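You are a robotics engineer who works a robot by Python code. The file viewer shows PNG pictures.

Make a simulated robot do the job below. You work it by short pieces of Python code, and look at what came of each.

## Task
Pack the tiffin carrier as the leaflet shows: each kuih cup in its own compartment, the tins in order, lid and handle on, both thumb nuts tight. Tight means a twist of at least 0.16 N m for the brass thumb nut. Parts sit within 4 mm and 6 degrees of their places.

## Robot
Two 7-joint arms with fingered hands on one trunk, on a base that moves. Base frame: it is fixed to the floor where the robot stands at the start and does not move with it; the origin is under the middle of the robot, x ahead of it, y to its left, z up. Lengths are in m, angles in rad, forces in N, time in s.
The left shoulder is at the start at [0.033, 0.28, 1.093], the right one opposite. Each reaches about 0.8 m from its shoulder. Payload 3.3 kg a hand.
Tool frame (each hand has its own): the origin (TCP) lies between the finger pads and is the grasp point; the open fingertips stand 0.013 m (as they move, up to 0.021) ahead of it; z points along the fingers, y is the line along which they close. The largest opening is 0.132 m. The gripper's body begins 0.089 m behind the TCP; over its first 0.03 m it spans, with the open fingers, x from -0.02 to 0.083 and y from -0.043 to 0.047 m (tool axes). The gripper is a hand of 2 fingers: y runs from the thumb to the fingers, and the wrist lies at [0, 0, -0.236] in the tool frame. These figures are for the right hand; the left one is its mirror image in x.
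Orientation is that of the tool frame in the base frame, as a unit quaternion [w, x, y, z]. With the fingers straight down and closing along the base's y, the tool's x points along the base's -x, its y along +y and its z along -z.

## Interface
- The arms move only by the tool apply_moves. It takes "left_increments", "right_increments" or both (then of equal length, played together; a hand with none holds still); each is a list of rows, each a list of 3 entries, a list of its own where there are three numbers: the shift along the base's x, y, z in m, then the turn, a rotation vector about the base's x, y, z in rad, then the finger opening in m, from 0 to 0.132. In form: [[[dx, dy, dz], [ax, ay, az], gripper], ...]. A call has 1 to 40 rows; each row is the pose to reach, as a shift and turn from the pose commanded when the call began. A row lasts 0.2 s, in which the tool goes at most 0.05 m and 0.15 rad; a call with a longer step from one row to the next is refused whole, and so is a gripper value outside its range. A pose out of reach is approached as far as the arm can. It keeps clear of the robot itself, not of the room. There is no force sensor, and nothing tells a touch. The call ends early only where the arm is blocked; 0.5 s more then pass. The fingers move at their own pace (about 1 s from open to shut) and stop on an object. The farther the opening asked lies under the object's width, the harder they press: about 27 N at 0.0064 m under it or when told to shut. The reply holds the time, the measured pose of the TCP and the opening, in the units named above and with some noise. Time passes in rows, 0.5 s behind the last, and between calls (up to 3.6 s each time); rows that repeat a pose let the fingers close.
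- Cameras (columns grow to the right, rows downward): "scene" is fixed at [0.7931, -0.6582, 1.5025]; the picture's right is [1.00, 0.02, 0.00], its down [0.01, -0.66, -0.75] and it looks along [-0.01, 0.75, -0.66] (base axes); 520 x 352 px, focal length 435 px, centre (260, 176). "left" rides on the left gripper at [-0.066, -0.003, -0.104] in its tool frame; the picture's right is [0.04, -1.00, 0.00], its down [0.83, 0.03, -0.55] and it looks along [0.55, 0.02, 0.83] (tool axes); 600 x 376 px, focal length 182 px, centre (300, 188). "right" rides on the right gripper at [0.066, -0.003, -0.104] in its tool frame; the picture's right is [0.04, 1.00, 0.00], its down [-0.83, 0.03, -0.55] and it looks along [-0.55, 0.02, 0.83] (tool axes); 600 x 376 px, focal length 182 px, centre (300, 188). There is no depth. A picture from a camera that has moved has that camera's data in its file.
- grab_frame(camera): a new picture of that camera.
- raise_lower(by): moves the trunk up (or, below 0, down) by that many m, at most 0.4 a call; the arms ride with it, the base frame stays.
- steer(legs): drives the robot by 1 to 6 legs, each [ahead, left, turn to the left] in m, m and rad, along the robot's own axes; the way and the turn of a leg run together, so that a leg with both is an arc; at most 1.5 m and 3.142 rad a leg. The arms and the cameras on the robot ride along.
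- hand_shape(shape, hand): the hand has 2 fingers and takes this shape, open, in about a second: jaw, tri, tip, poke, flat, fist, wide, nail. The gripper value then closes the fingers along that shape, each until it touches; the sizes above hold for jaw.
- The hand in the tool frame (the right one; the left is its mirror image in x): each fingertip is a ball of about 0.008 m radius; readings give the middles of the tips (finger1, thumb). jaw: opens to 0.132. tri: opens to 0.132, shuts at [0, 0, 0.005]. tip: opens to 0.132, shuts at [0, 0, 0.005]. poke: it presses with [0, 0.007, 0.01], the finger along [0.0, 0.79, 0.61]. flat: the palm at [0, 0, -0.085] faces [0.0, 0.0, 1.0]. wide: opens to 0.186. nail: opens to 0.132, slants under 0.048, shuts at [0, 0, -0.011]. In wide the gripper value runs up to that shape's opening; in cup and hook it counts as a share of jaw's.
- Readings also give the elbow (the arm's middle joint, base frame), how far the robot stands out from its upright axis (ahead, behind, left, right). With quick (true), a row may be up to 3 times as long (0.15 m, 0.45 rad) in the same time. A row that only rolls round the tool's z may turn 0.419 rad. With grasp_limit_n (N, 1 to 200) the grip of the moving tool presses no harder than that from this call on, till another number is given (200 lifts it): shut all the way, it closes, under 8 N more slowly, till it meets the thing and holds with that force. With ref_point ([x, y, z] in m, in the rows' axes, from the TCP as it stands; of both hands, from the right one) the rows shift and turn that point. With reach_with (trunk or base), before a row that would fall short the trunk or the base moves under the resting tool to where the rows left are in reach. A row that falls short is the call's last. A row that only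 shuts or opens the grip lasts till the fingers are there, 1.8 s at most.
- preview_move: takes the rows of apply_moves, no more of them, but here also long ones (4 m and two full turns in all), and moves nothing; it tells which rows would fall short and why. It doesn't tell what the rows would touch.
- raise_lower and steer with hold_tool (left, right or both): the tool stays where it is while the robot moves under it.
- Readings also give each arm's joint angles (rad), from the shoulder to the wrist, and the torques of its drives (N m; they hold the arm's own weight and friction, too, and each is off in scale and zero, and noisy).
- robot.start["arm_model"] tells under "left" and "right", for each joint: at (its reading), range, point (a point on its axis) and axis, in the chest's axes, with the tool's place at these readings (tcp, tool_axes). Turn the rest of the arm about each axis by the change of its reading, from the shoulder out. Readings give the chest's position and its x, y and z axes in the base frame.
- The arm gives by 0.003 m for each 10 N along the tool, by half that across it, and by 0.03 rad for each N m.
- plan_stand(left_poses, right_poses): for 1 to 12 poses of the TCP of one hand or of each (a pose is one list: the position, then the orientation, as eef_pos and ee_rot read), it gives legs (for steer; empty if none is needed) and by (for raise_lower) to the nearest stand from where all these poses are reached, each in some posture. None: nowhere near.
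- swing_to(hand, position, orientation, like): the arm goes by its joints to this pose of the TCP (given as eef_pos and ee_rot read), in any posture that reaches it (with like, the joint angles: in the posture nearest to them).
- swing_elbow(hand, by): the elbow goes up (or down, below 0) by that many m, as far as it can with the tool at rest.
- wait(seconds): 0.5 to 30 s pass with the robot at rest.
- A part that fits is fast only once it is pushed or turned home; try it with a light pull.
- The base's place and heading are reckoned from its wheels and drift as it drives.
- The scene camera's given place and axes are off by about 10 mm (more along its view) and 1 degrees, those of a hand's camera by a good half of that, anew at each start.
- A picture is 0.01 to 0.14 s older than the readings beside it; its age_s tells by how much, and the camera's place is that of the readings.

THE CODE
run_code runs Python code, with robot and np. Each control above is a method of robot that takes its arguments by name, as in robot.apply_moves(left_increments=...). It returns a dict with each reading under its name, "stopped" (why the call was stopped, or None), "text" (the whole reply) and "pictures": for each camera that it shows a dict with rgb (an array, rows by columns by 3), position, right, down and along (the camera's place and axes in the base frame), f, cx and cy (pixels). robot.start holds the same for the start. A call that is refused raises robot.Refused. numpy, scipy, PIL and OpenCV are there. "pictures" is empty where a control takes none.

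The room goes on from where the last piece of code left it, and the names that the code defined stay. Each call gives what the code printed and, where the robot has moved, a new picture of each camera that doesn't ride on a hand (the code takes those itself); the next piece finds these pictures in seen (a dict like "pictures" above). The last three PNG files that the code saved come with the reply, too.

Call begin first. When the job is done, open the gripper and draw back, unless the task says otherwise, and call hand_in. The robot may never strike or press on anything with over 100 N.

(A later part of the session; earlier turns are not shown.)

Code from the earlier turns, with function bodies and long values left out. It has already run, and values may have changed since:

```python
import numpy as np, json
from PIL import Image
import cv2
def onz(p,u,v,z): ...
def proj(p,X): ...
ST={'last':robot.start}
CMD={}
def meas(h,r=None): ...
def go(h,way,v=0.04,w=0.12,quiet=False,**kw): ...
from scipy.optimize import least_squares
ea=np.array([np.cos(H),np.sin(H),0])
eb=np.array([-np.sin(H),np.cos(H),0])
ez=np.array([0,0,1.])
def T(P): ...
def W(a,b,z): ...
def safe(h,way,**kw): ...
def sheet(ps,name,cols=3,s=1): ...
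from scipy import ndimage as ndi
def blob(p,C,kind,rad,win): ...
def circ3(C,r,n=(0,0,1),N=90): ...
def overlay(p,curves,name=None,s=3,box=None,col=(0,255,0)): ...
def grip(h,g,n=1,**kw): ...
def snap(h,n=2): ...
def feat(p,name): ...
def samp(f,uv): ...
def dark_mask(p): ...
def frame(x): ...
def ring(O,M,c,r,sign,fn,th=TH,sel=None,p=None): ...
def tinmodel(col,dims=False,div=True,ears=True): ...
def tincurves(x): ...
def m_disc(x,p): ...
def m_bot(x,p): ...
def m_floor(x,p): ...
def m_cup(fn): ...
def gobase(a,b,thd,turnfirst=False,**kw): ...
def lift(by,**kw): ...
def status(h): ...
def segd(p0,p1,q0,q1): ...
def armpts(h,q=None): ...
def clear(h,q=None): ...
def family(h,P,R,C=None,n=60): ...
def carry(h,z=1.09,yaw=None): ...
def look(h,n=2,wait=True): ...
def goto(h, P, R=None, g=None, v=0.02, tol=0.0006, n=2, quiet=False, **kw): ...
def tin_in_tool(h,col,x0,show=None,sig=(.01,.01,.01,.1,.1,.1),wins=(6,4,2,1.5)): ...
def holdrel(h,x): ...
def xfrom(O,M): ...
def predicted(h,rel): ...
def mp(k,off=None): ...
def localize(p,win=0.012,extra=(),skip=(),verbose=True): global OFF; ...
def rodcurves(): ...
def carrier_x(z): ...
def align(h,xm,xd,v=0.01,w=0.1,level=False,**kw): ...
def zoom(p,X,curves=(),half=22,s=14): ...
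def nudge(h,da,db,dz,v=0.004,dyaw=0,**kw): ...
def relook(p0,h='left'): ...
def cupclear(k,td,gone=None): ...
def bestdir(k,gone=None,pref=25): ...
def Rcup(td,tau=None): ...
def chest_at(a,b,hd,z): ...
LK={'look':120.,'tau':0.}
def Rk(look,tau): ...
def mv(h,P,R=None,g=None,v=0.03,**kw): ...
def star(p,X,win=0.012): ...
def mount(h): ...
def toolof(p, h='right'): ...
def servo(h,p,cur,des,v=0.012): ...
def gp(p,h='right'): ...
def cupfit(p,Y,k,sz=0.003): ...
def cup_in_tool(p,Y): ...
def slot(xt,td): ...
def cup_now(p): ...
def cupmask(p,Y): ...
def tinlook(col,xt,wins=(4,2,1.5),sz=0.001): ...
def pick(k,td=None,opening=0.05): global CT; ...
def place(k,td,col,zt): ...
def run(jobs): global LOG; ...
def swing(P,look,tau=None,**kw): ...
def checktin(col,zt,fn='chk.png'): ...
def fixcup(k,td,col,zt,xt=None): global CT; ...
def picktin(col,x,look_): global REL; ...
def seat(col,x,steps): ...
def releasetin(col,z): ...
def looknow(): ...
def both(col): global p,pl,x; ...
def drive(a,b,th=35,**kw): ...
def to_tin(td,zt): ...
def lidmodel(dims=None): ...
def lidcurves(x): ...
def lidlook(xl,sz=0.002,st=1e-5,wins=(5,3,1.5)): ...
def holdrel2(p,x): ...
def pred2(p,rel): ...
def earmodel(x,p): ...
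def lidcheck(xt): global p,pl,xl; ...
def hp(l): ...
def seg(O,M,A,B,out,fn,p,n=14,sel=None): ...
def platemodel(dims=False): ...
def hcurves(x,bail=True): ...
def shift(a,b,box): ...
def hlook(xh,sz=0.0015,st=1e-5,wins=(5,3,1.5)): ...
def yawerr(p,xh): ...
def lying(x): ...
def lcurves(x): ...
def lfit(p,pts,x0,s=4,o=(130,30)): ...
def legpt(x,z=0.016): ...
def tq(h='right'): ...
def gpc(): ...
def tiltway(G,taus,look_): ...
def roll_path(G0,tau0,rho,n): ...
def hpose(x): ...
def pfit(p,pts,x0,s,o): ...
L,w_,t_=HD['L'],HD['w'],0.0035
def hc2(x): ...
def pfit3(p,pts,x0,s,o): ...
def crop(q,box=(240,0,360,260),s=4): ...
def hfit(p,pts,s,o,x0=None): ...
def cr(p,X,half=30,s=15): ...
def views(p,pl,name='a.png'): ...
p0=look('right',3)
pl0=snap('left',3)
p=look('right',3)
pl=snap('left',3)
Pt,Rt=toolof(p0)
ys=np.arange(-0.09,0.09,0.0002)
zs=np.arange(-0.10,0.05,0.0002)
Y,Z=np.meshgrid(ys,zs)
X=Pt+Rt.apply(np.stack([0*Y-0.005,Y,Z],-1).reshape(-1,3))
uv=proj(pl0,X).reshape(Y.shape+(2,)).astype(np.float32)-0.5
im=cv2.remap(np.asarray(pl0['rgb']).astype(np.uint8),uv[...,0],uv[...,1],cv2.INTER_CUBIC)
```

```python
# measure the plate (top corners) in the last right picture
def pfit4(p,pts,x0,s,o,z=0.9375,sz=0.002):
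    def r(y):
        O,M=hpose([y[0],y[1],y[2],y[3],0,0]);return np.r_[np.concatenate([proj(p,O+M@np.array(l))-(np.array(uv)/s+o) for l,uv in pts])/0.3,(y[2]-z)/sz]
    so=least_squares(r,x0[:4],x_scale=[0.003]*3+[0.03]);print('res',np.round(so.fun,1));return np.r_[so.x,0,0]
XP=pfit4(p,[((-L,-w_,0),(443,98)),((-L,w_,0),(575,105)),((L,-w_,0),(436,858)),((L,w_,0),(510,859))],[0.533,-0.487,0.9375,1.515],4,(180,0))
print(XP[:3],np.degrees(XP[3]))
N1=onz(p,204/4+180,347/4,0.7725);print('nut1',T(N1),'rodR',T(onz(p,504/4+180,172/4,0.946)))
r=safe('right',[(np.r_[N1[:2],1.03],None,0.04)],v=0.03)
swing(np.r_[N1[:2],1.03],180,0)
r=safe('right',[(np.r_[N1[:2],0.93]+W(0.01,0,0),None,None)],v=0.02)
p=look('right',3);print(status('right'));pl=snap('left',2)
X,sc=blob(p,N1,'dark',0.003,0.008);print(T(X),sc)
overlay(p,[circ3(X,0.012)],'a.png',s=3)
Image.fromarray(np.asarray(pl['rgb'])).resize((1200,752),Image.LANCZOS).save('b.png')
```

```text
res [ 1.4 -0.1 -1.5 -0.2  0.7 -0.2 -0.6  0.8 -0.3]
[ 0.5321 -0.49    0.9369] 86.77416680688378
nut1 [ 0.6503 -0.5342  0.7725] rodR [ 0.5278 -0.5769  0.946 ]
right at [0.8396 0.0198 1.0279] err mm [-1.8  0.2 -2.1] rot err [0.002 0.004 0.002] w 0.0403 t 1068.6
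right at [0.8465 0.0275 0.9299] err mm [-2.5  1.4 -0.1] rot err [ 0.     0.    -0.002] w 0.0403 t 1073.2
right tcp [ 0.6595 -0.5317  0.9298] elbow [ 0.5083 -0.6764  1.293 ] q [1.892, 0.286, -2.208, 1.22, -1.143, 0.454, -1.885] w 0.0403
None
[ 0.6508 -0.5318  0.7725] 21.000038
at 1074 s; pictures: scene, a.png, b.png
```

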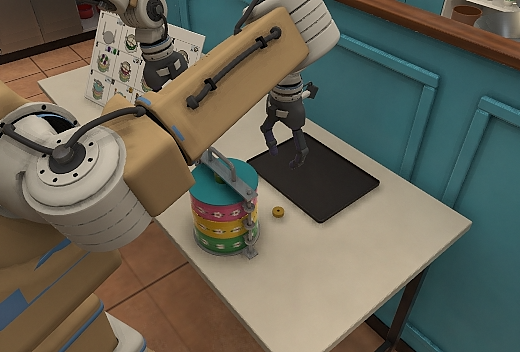

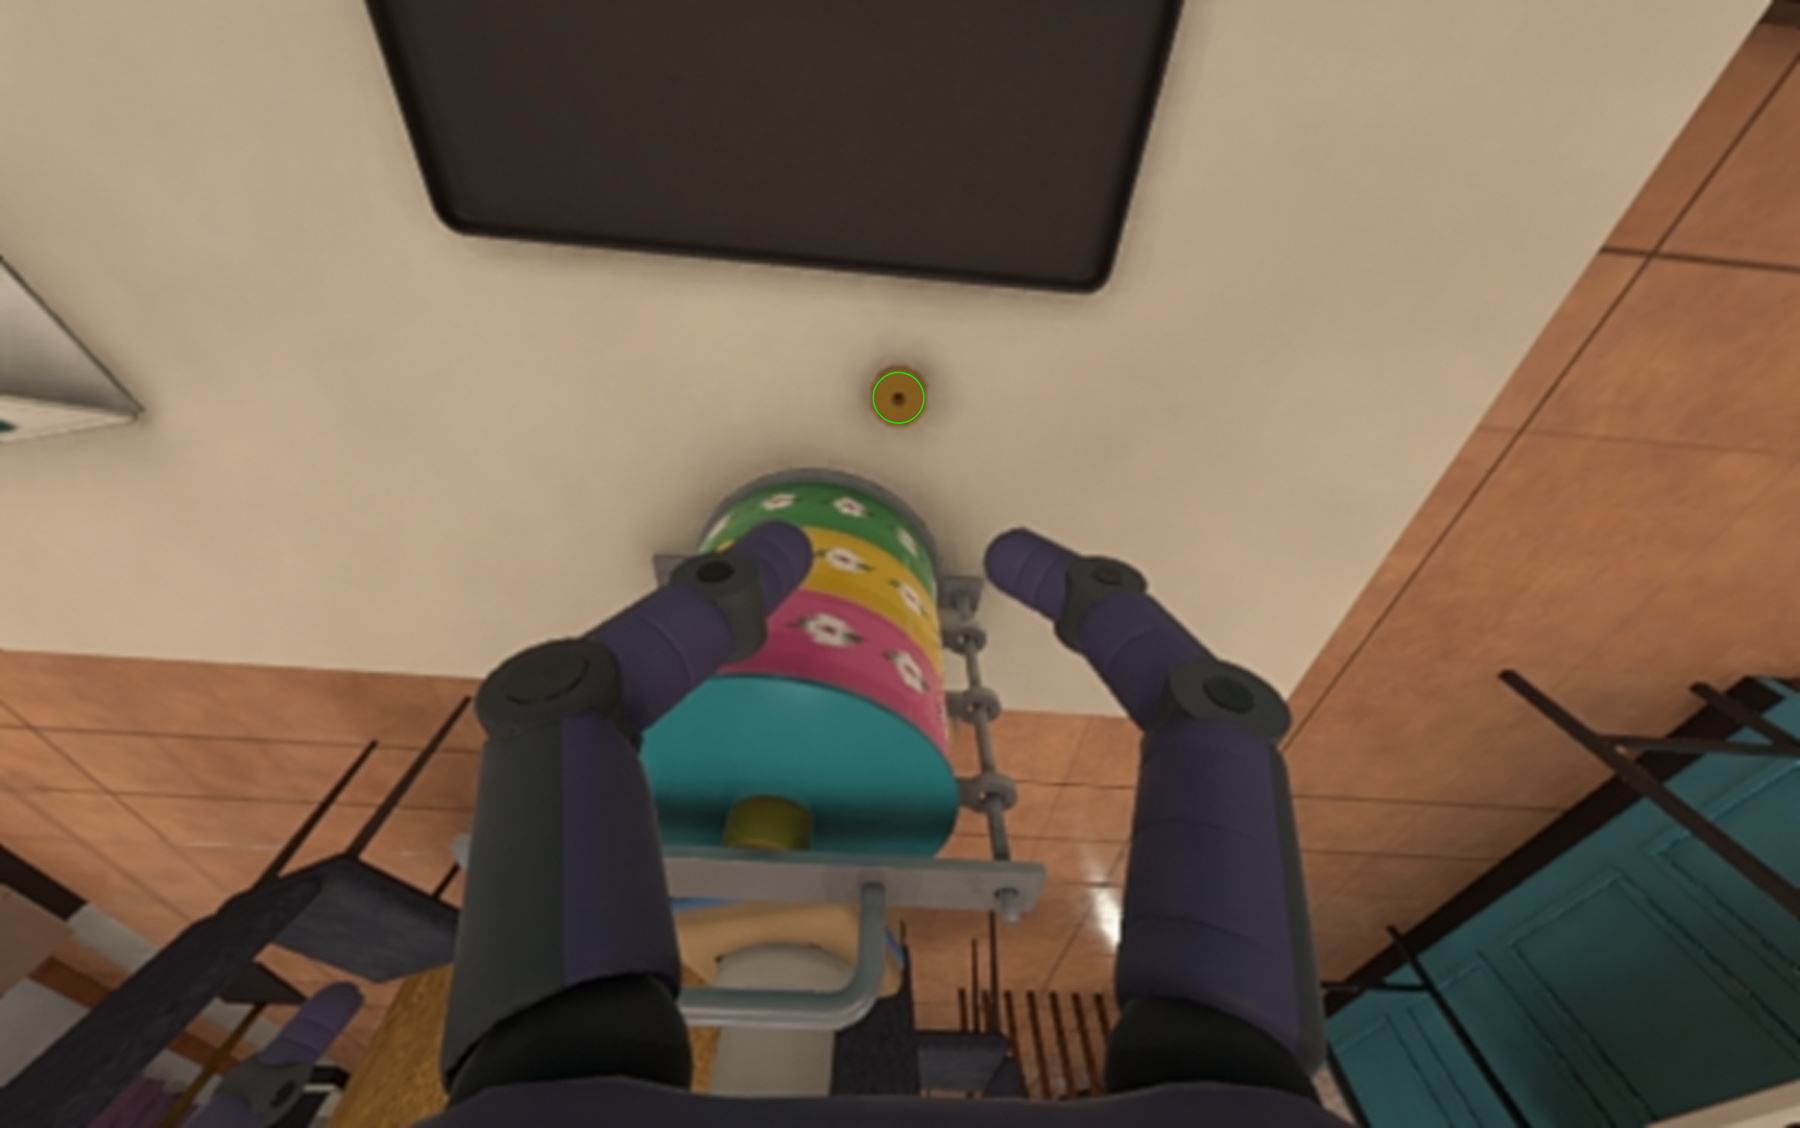

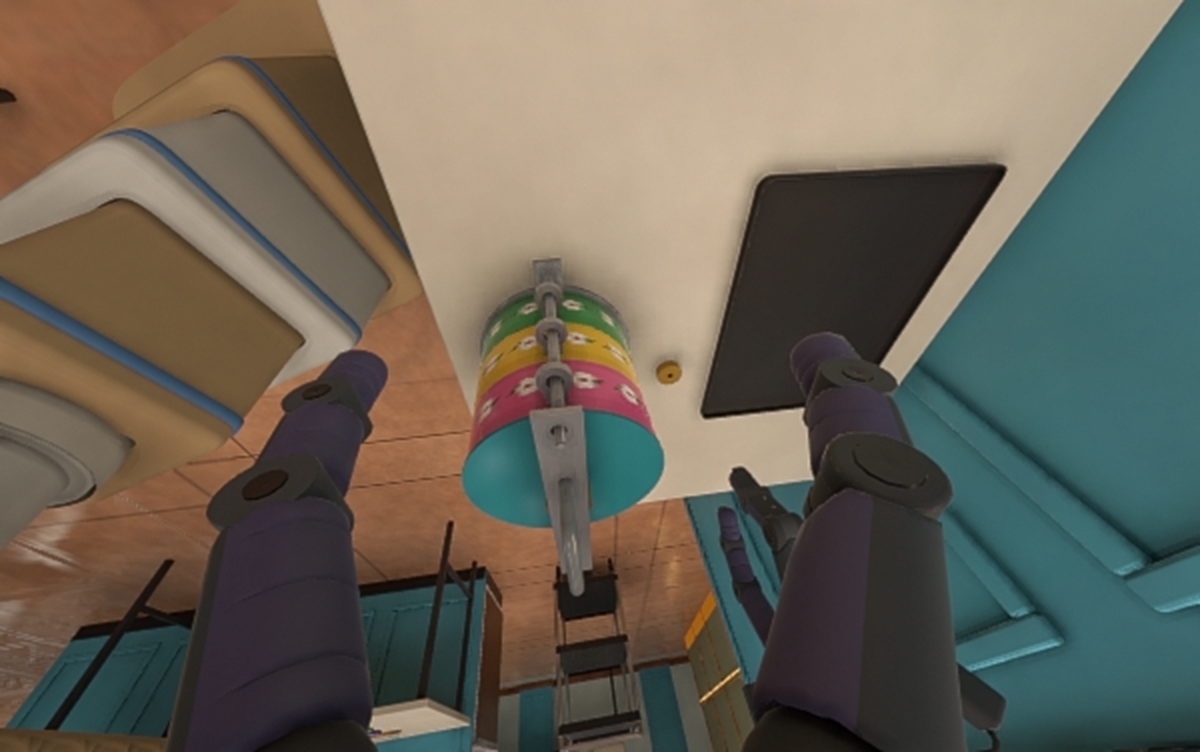

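```python
N1=X.copy()
r=safe('right',[(np.r_[N1[:2],0.90]+W(0.002,0,0),Rk(160,0),0.04),(np.r_[N1[:2],0.825]+W(0.002,0,0),None,None)],v=0.015);LK['look']=160
pa=p;p=look('right',3);print(status('right'));pl=snap('left',2)
X,sc=blob(p,N1,'dark',0.003,0.008);print(T(X),sc,T(gp(p)))
Image.fromarray(np.hstack([zoom(p,X,[circ3(X,0.012),circ3(X-ez*0.012,0.012)],half=25,s=18),crop(pl,(220,150,400,330),5)])).save('a.png')
Image.fromarray(np.asarray(p['rgb'])).resize((1200,752),Image.LANCZOS).save('b.png')
```

```text
right at [0.8389 0.0249 0.8251] err mm [-2.7  1.8  0.1] rot err [ 0.002  0.    -0.   ] w 0.0403 t 1076.3
right tcp [ 0.652  -0.5287  0.8252] elbow [ 0.519  -0.6707  1.2221] q [1.627, 0.272, -2.166, 1.119, -1.044, 0.272, -1.567] w 0.0403
None
[ 0.6511 -0.5333  0.7725] 11.636921 [ 0.6514 -0.5323  0.8189]
at 1077 s; pictures: scene, a.png, b.png
```

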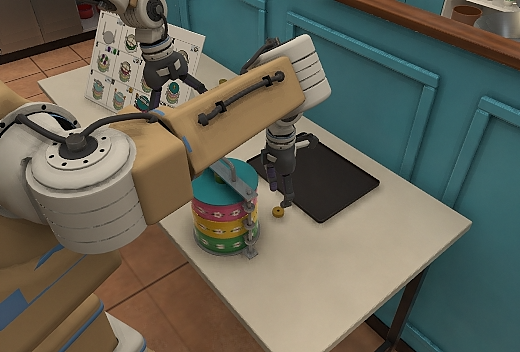

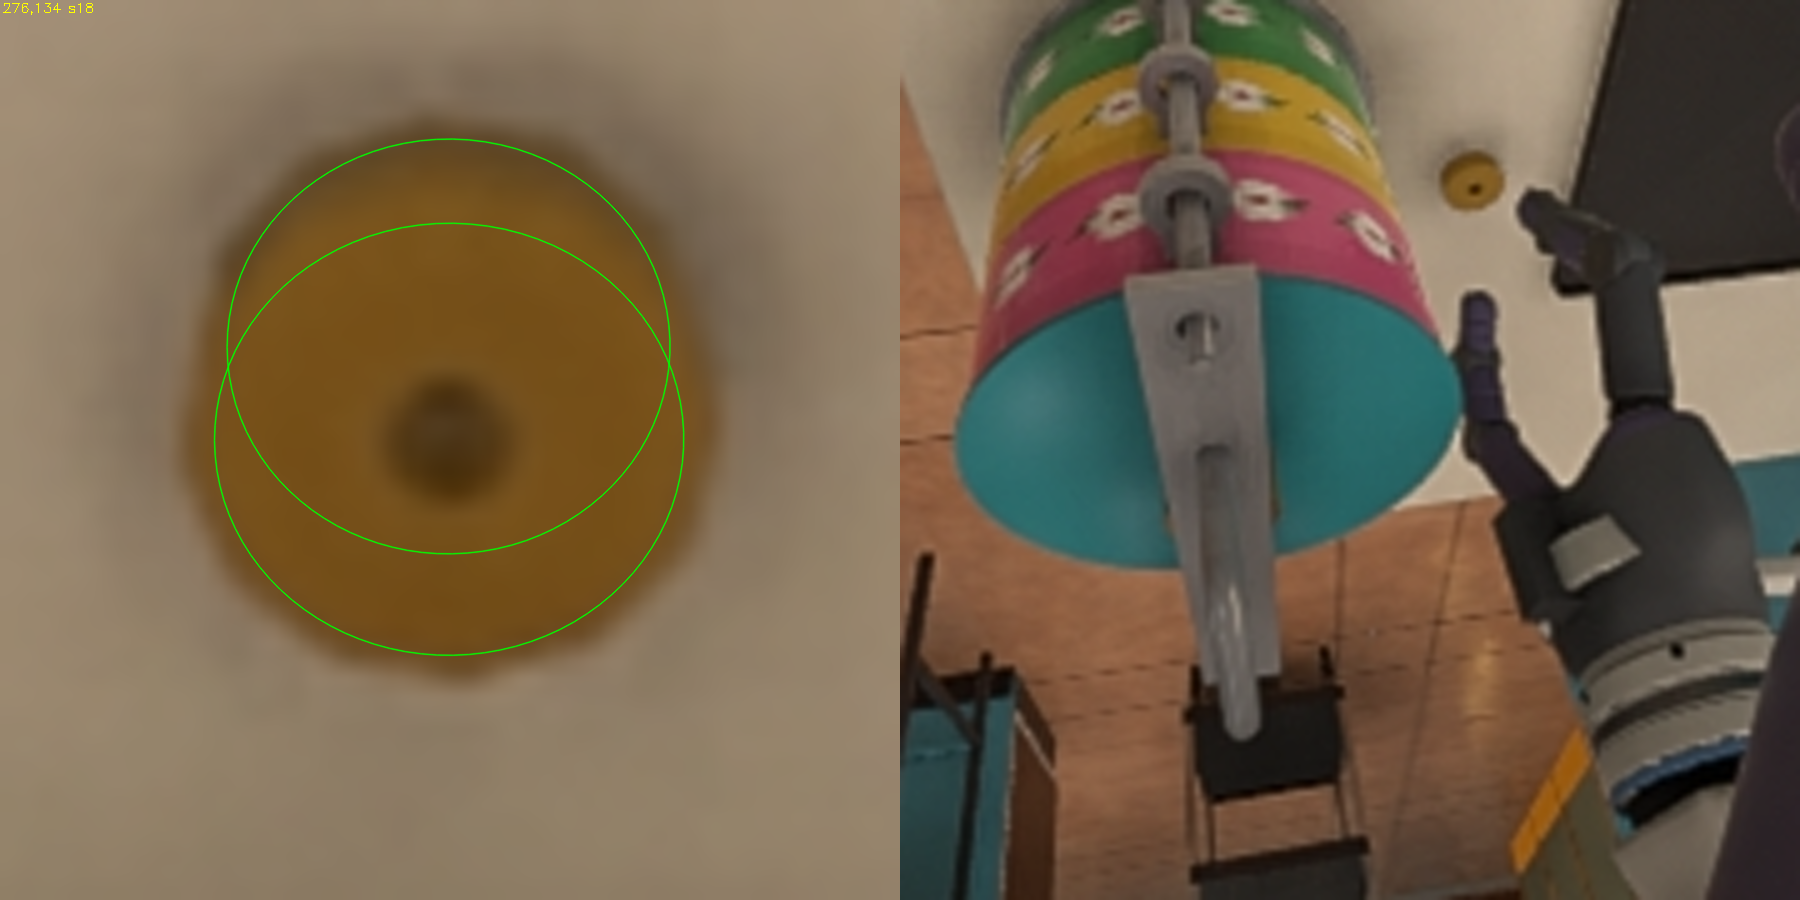

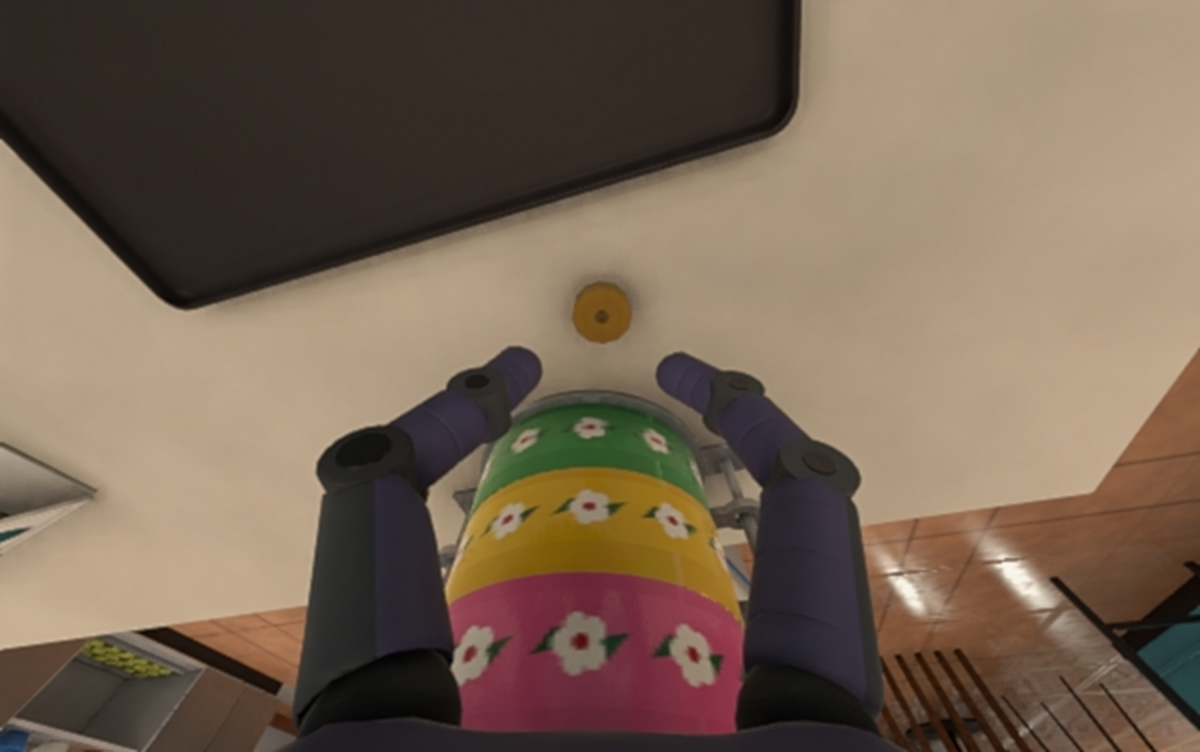

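```python
from scipy.spatial import ConvexHull
def nutpts(C,r,h,ph,n=None):
    t=ph+np.arange(12)*np.pi/6;ring_=r*(np.cos(t)[:,None]*ea+np.sin(t)[:,None]*eb)
    return np.vstack([C+ring_,C+ring_-ez*h])
def ycontour(p,C,half=30,s=6):
    u,v=proj(p,C);u0,v0=int(round(u))-half,int(round(v))-half
    im=cv2.resize(np.asarray(p['rgb']).astype(np.float32)[v0:v0+2*half,u0:u0+2*half],None,fx=s,fy=s,interpolation=cv2.INTER_CUBIC)
    f=(im[...,0]-im[...,2])/(im.sum(2)+30)
    n=half*s;cen=np.median(f[n-8*s:n+8*s,n-8*s:n+8*s]);bg=np.median(np.r_[f[0],f[:,0],f[:,-1]])
    m=(f>(cen*0.42+bg*0.58)).astype(np.uint8)
    lab,k=ndi.label(ndi.binary_fill_holes(m));m=(lab==lab[n,n]).astype(np.uint8)
    c=max(cv2.findContours(m,cv2.RETR_EXTERNAL,cv2.CHAIN_APPROX_NONE)[0],key=len)[:,0]
    return (c+0.5)/s+[u0,v0]
def hulld(p,X,uv):
    Hh=ConvexHull(proj(p,X));return (uv@Hh.equations[:,:2].T+Hh.equations[:,2]).max(1)
def nutcurves(C,r,h,ph):
    X=nutpts(C,r,h,ph);return [np.vstack([X[:12],X[:1]]),(np.vstack([X[12:],X[12:13]]),(255,0,0)),circ3(C,0.003)]
def nutfit(p,C,zb=0.760,free=True,r=0.0133,h=0.0125):
    uv=ycontour(p,C)[::3];hole=proj(p,blob(p,C,'dark',0.003,0.005)[0]);best=None
    for ph in (0,0.17,0.35):
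        def res(y):
            Cn=W(y[0],y[1],zb+y[3]);return np.r_[hulld(p,nutpts(Cn,y[2],y[3],y[4]),uv),(proj(p,Cn)-hole)*3,(y[2]-r)/0.002,(y[3]-h)/0.002]
        so=least_squares(res,np.r_[T(C)[:2],r,h,ph],x_scale=[1e-3]*4+[0.1],loss='soft_l1',f_scale=0.3)
        if best is None or so.cost<best.cost: best=so
    y=best.x;print('nut',np.round(y[:4],4),'phase',np.round(np.degrees(y[4])%30,1),'rms',np.round(np.median(np.abs(best.fun)),2));return W(y[0],y[1],zb+y[3]),y[2],y[3],y[4]
nf=nutfit(p,X)
nudge('right',0,0,-30,v=0.008)
pb=p;p=look('right',3)
nf=nutfit(p,nf[0]);print('gp',T(gp(p)),tq())
Image.fromarray(zoom(p,nf[0],nutcurves(*nf),half=30,s=16)).save('a.png')
```

```text
nut [ 0.6497 -0.5329  0.0138  0.0088] phase 15.4 rms 0.09
nut [ 0.6494 -0.5326  0.014   0.0095] phase 15.0 rms 0.12
gp [ 0.6526 -0.5313  0.7902] [15.13 -0.1   3.03 -1.35  0.03 -0.02  0.03]
at 1078 s; pictures: scene, a.png
```

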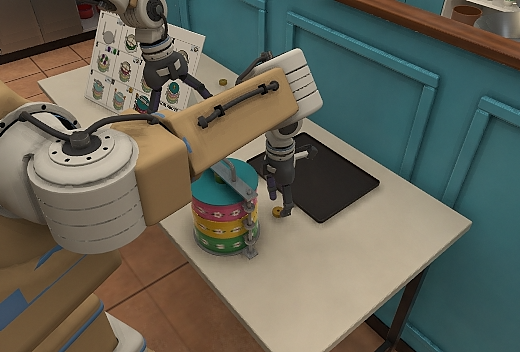

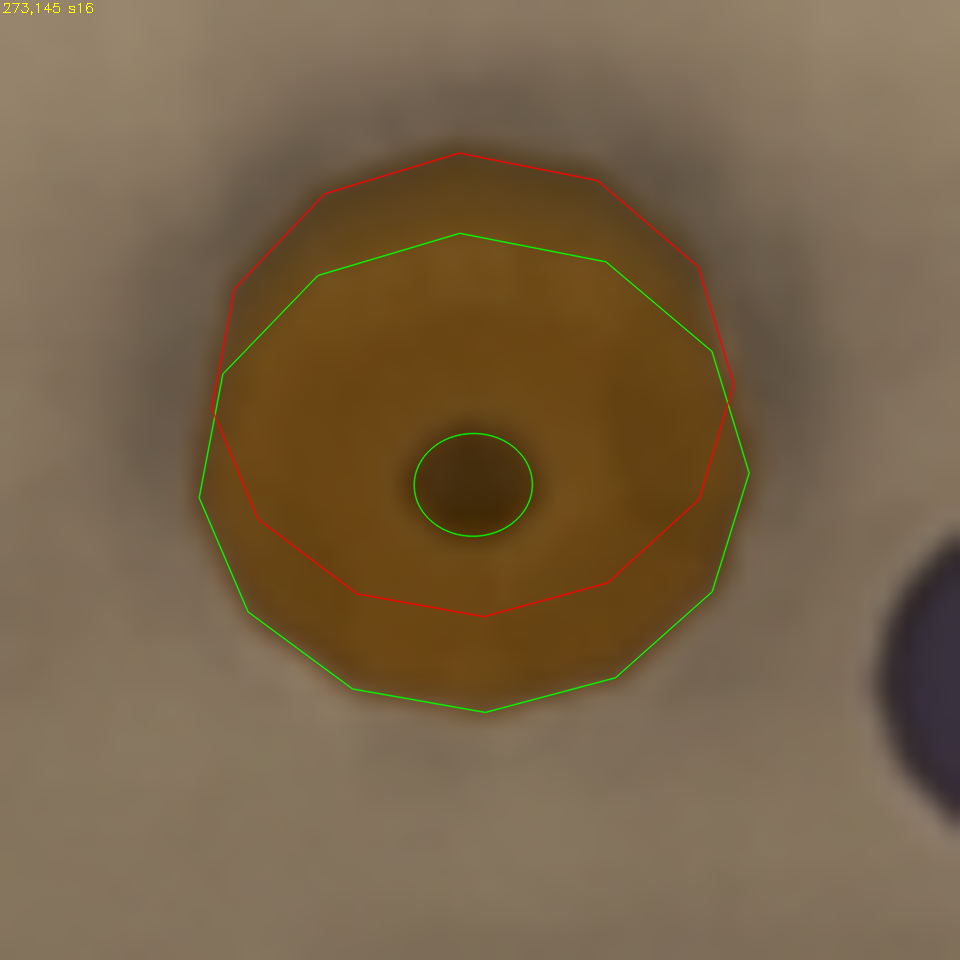

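```python
NR,NH=0.014,0.011
Cn=onz(p,*proj(p,nf[0]),0.760+NH)
d=np.r_[(Cn-gp(p))[:2],0]
go('right',[(CMD['right'][0]+d,Rk(150,0),0.038)],v=0.004,w=0.06,quiet=True);LK['look']=150
nudge('right',0,0,-17,v=0.005)
p=look('right',3)
def nutc(p,C,z):
    X,sc=blob(p,np.r_[C[:2],z],'dark',0.003,0.007);return X
Cn=nutc(p,Cn,0.760+NH);G=gp(p);print('nut',T(Cn),'gp',T(G),'d mm',np.round((T(Cn)-T(G))*1000,1),tq())
Image.fromarray(zoom(p,Cn,nutcurves(Cn,NR,NH,nf[3])+[(G[None],(0,255,255))],half=50,s=10)).save('a.png')
```

```text
nut [ 0.6497 -0.5317  0.771 ] gp [ 0.6489 -0.5328  0.7723] d mm [ 0.8  1.1 -1.3] [15.29  0.11  2.67 -1.17  0.04  0.01 -0.01]
at 1081 s; pictures: scene, a.png
```

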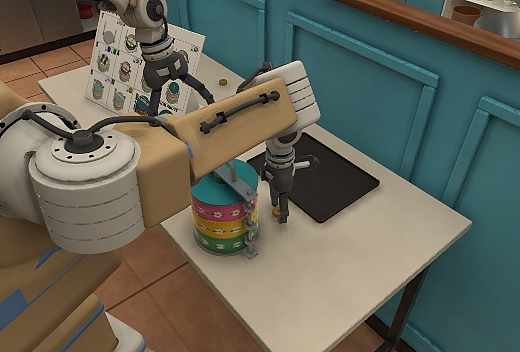

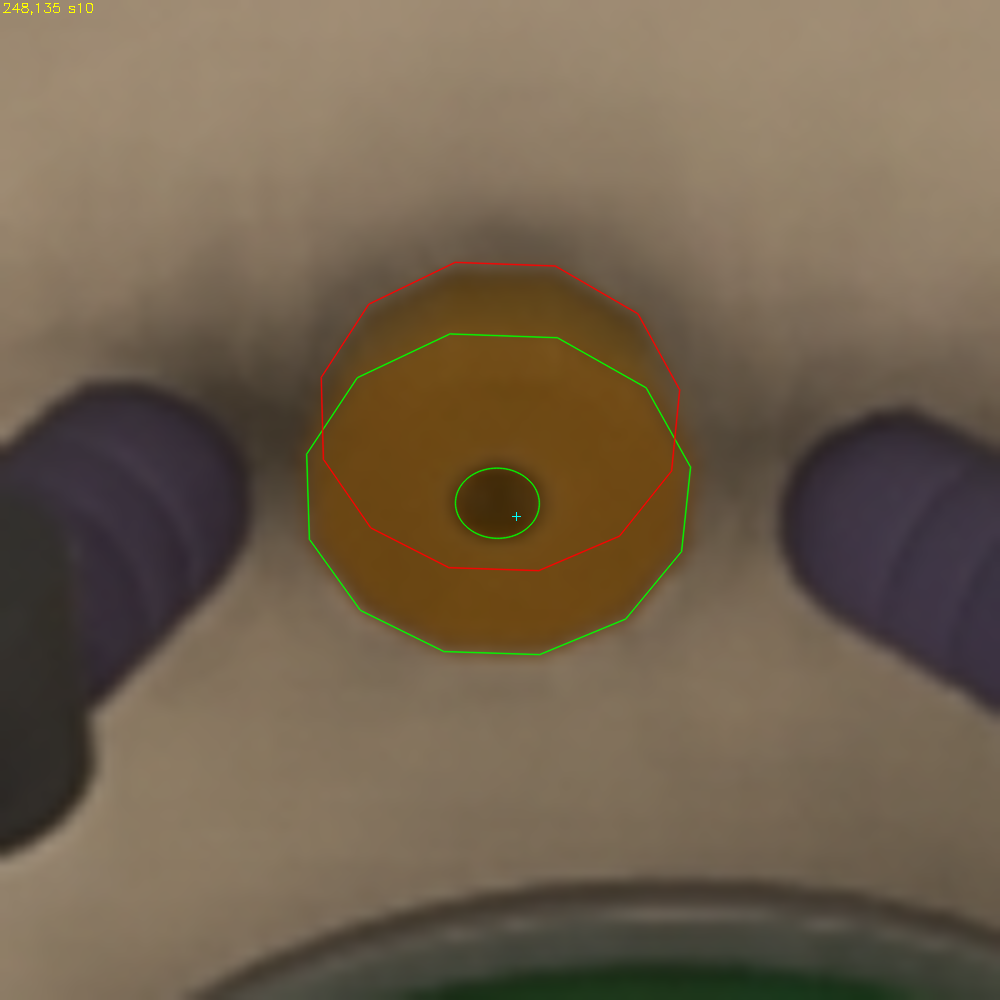

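```python
def touchdown(h,step=0.7,nmax=8,thr=1.2):
    t0=tq(h)[0]
    for i in range(nmax):
        nudge(h,0,0,-step,v=0.001);t=tq(h)[0];print('  z %.4f meas %.4f t1 %.2f'%(CMD[h][0][2],meas(h)[0][2],t))
        if abs(t0)-abs(t)>thr: return True
    return False
nudge('right',0.7,1.1,-2,v=0.001)
print(tq())
hit=touchdown('right',0.7,5)
print('hit',hit)
p=look('right',3);G=gp(p);Cn=nutc(p,Cn,0.760+NH);print('nut',T(Cn),'gp',T(G))
Image.fromarray(zoom(p,Cn,nutcurves(Cn,NR,NH,nf[3])+[(G[None],(0,255,255))],half=50,s=10)).save('a.png')
```

```text
[14.82 -0.98  3.14 -1.34 -0.01 -0.04  0.05]
  z 0.7753 meas 0.7759 t1 14.64
  z 0.7746 meas 0.7747 t1 14.68
  z 0.7739 meas 0.7747 t1 14.97
  z 0.7732 meas 0.7733 t1 13.73
  z 0.7725 meas 0.7730 t1 12.59
hit True
nut [ 0.6492 -0.531   0.771 ] gp [ 0.6499 -0.532   0.7707]
at 1085 s; pictures: scene, a.png
```

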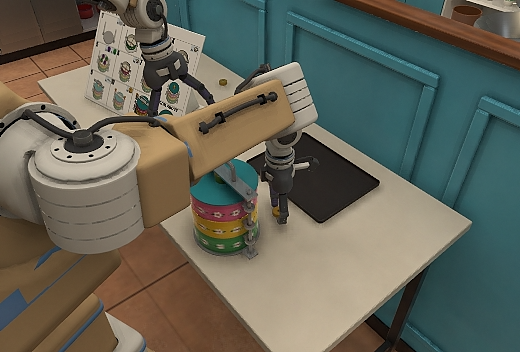

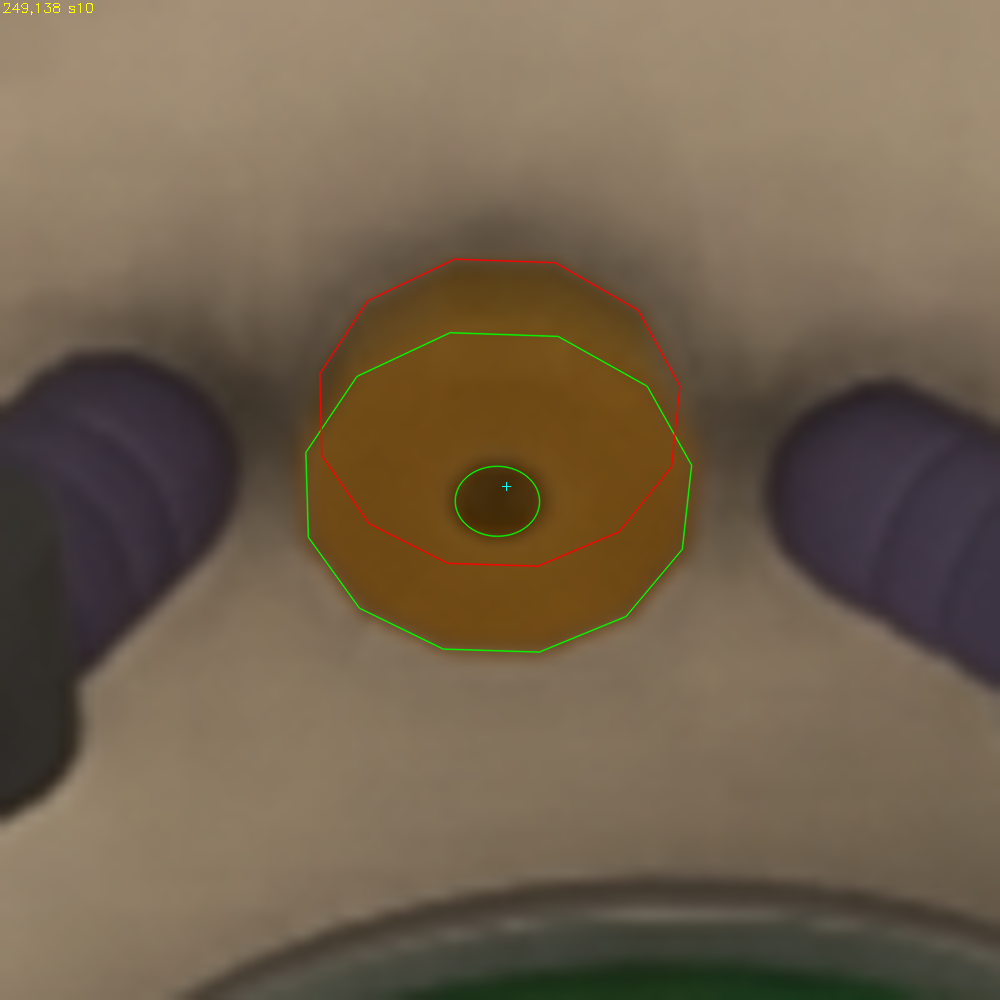

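```python
nudge('right',0,0,1.0,v=0.001)
grip('right',0.031,grasp_limit_n=6);grip('right',0.015,n=3)
ps=[look('right',2)]
nudge('right',0,0,6,v=0.002)
for t in (1,20):
    r=robot.wait(seconds=t);ST['last']=r;print(r['time_s'],r['right_gripper_width']);ps.append(snap('right'))
sheet([crop(q,(260,150,340,225),8) for q in ps],'a.png',cols=3)
```

```text
right at [0.8402 0.0211 0.7731] err mm [-0.5 -0.5 -0.4] rot err [0.004 0.002 0.003] w 0.03 t 1086.2
right at [0.8403 0.0223 0.7742] err mm [-0.4  0.7  0.7] rot err [0.002 0.002 0.003] w 0.0234 t 1087.1
1089.5 0.0226
1109.5 0.0219
at 1110 s; pictures: scene, a.png
```

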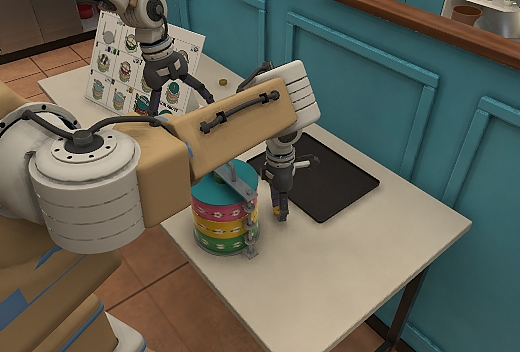

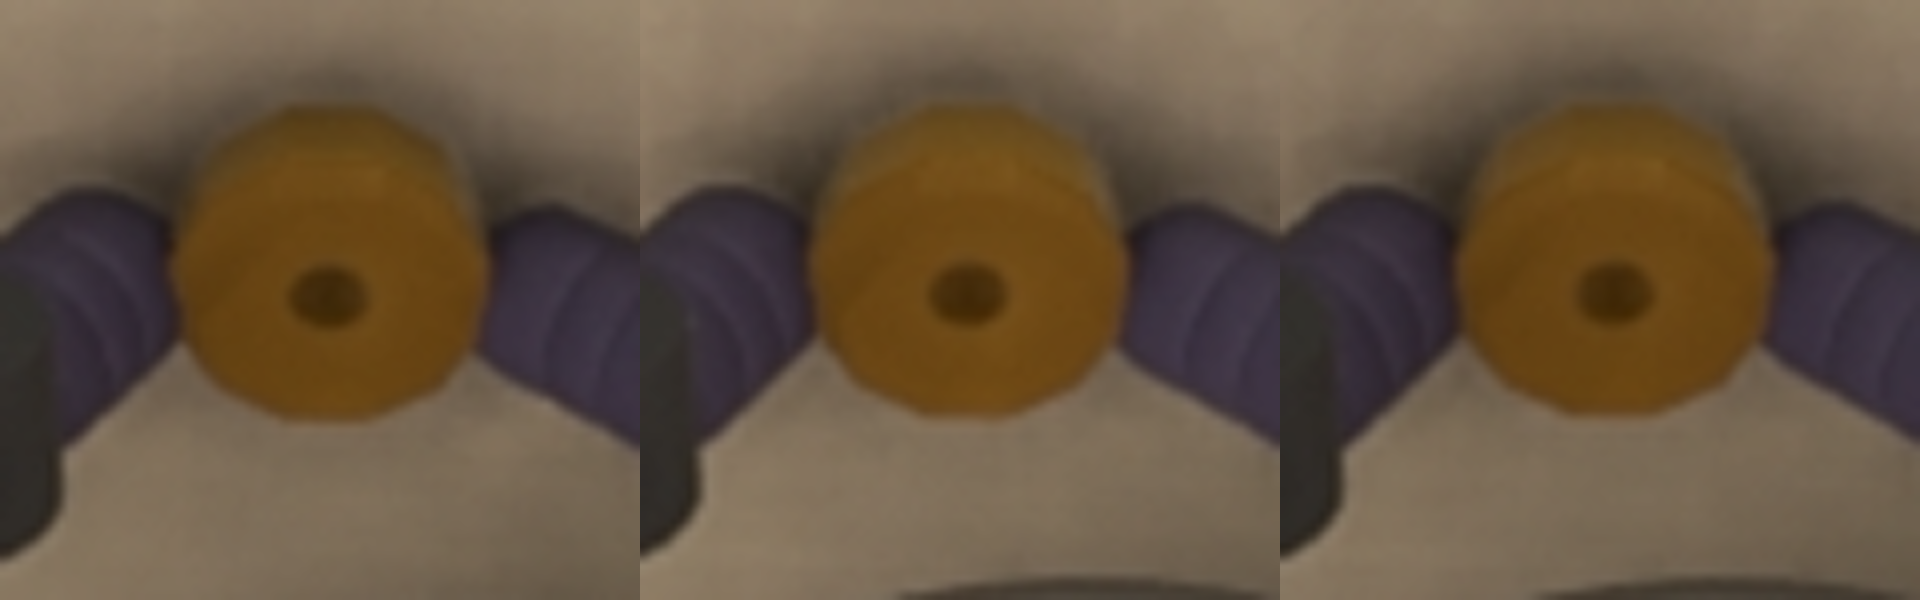

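```python
ps=[ps[-1]]
for t in (10,20):
    r=robot.wait(seconds=t);ST['last']=r;print(r['time_s'],r['right_gripper_width'],r.get('right_finger1'),r.get('right_thumb'));ps.append(snap('right'))
print(r['text'][:2500])
sheet([crop(q,(260,150,340,225),8) for q in ps],'a.png',cols=3)
```

```text
1119.5 0.0219 None None
1139.5 0.0219 None None
time_s: 1139.5
left_eef_pos: [0.6371, 0.1089, 0.9743]
left_ee_rot: [-0.028, 0.897, -0.429, 0.1]
left_gripper_width: 0.1318
left_shape: jaw
left_fingertips: [[0.0001, 0.0743, 0.0044], [0.0005, -0.0756, 0.0052]]
left_joint angles: [2.035, -0.23, -2.203, 1.215, -0.763, 0.574, -0.286]
left_joint torques: [14.05, 3.06, 3.26, -2.97, 0.21, -0.03, 0.01]
left_elbow: [0.3618, 0.0818, 1.3265]
right_eef_pos: [0.8402, 0.0214, 0.7795]
right_ee_rot: [-0.002, 0.995, 0.095, -0.002]
right_gripper_width: 0.0219
right_shape: jaw
right_fingertips: [[-0.0004, 0.0206, 0.0057], [0.0005, -0.0188, 0.0047]]
right_joint angles: [1.497, 0.237, -2.154, 0.983, -1.0, 0.241, -1.466]
right_joint torques: [15.0, -0.3, 2.88, -1.36, 0.03, -0.03, 0.01]
right_elbow: [0.8208, -0.1611, 1.185]
trunk travel left (down, up): [-0.508, 0.252]
robot x, y, heading: [0.3791, -0.2581, 1.026]
stands out: [0.55, 0.306, 0.341, 0.404]
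chest position: [0.3849, -0.2508, 1.224]
chest axes: [[0.5197, 0.8541, -0.0229], [-0.8543, 0.5198, 0.0011], [0.0128, 0.019, 0.9997]]
at 1140 s; pictures: scene, a.png
```

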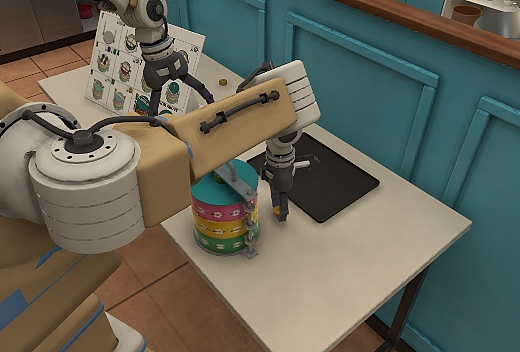

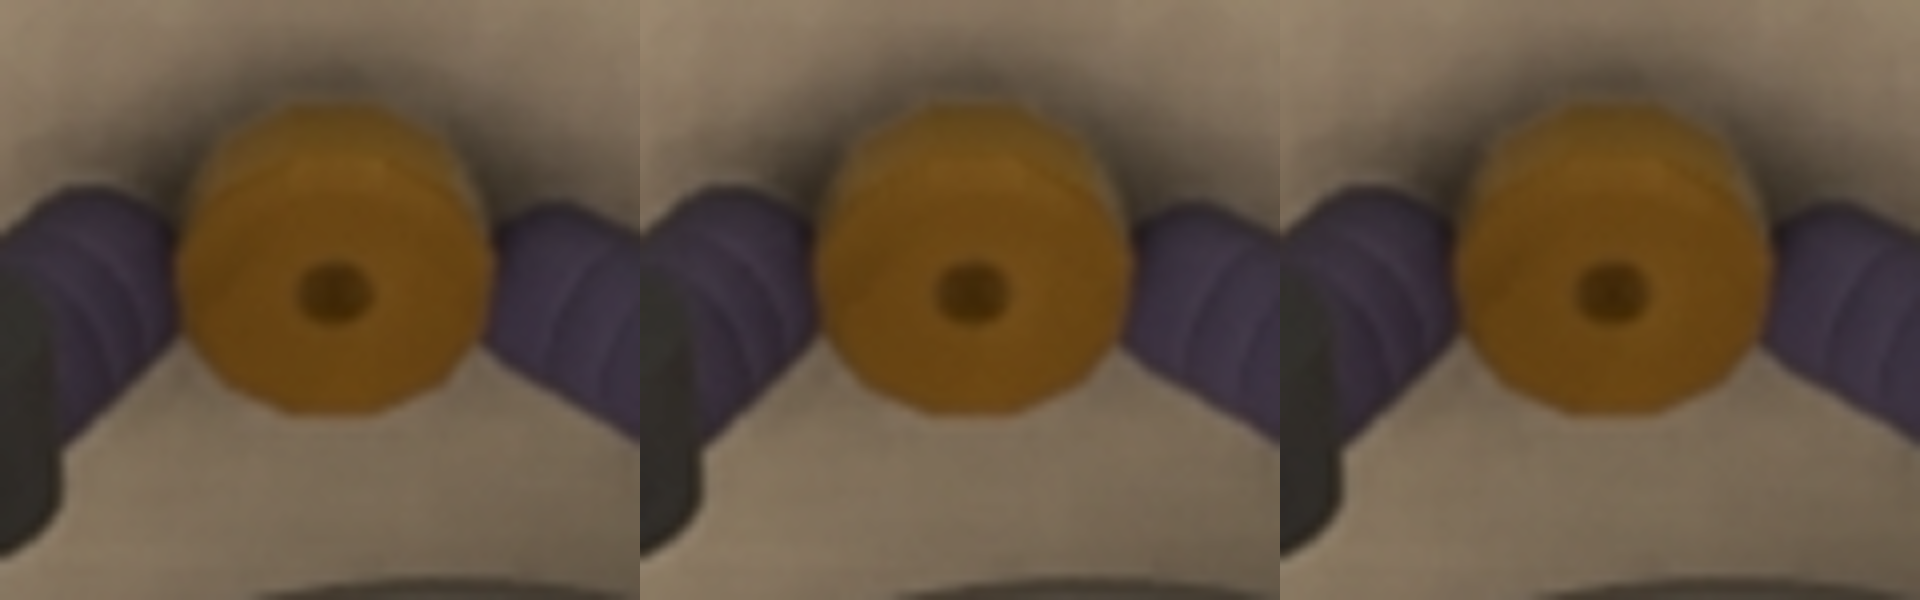

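```python
pN=ps[-1];Pt,Rt=toolof(pN);hole=nutc(pN,Pt+Rt.apply([0,0,0.0025]),(Pt+Rt.apply([0,0,0.0025]))[2]);NT=Rt.inv().apply(hole-Pt);print('nut top in tool',NT,proj(pN,hole))
Op,Mp=hpose(XP);RR=Op-0.0873*Mp[:,0];RR[2]=0.946;RLf=Op+0.0873*Mp[:,0];RLf[2]=0.946;AX=np.degrees(XP[3])
r=safe('right',[(CMD['right'][0]+ez*0.03,None,None,0.006),(np.r_[CMD['right'][0][:2],0.90]+W(0.005,0,0),None,None),(np.r_[CMD['right'][0][:2],0.995]+W(0.0,-0.02,0),None,None)],v=0.014)
assert 0.019<r['right_gripper_width']<0.025
r=safe('right',[(np.r_[RR[:2],0.995]+W(0.05,-0.015,0),Rk(AX+48,0),None),(np.r_[RR[:2],0.992],None,None)],v=0.012,w=0.06);LK['look']=AX+48
p=look('right',3);print(status('right'))
def platecurves():
    O,M=hpose(XP);return [O+np.array([[-L,-w_,0],[L,-w_,0],[L,w_,0],[-L,w_,0],[-L,-w_,0]])@M.T,(circ3(RR,0.003),(255,0,0)),(circ3(RLf,0.003),(255,0,0))]
overlay(p,platecurves(),'a.png',s=8,box=(220,110,400,260))
```

```text
nut top in tool [0.0015 0.0013 0.0025] [301.5152 186.862 ]
right at [0.8531 0.0063 0.9956] err mm [-0.6 -0.2  0.6] rot err [0.004 0.002 0.003] w 0.0218 t 1143.8
right at [ 0.776  -0.0927  0.9911] err mm [-0.1  0.6 -0.9] rot err [-0.004  0.008  0.002] w 0.0218 t 1146.7
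right tcp [ 0.5271 -0.5767  0.9916] elbow [ 0.483  -0.7751  1.3449] q [2.115, 0.62, -1.997, 2.077, -1.271, 0.321, -0.627] w 0.0218
None
at 1147 s; pictures: scene, a.png
```

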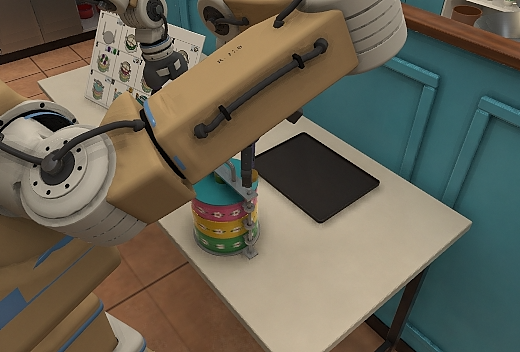

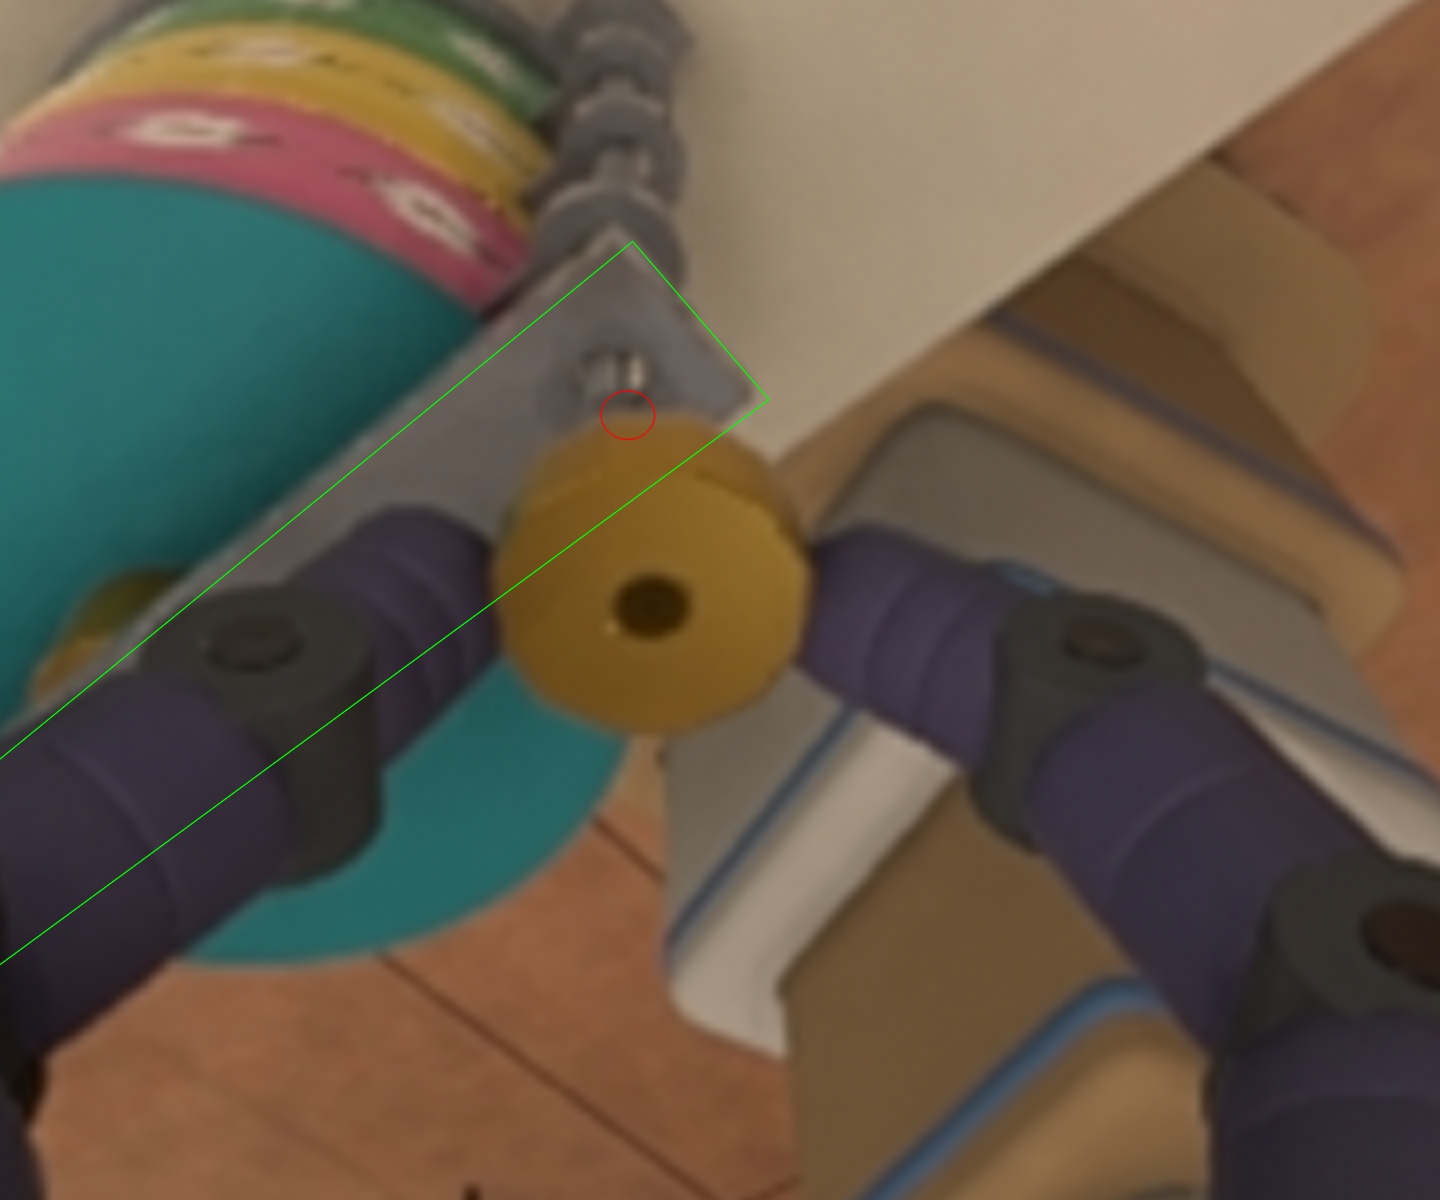

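```python
pA=p
nudge('right',0,0,8,v=0.004)
pA=look('right',4)
r=safe('right',[(None,Rk(AX-42,0),None)],w=0.1);LK['look']=AX-42
pB=look('right',4)
Image.fromarray(np.hstack([cr(pA,RR,32,15),cr(pB,RR,32,15)])).save('a.png')
print(proj(pA,RR),proj(pB,RR))
```

```text
right at [ 0.775  -0.094   1.0004] err mm [-1.1 -0.7  0.4] rot err [ 0.     0.003 -0.002] w 0.0218 t 1152.3
[297.8587 158.5308] [298.1337 158.2501]
at 1153 s; pictures: scene, a.png
```

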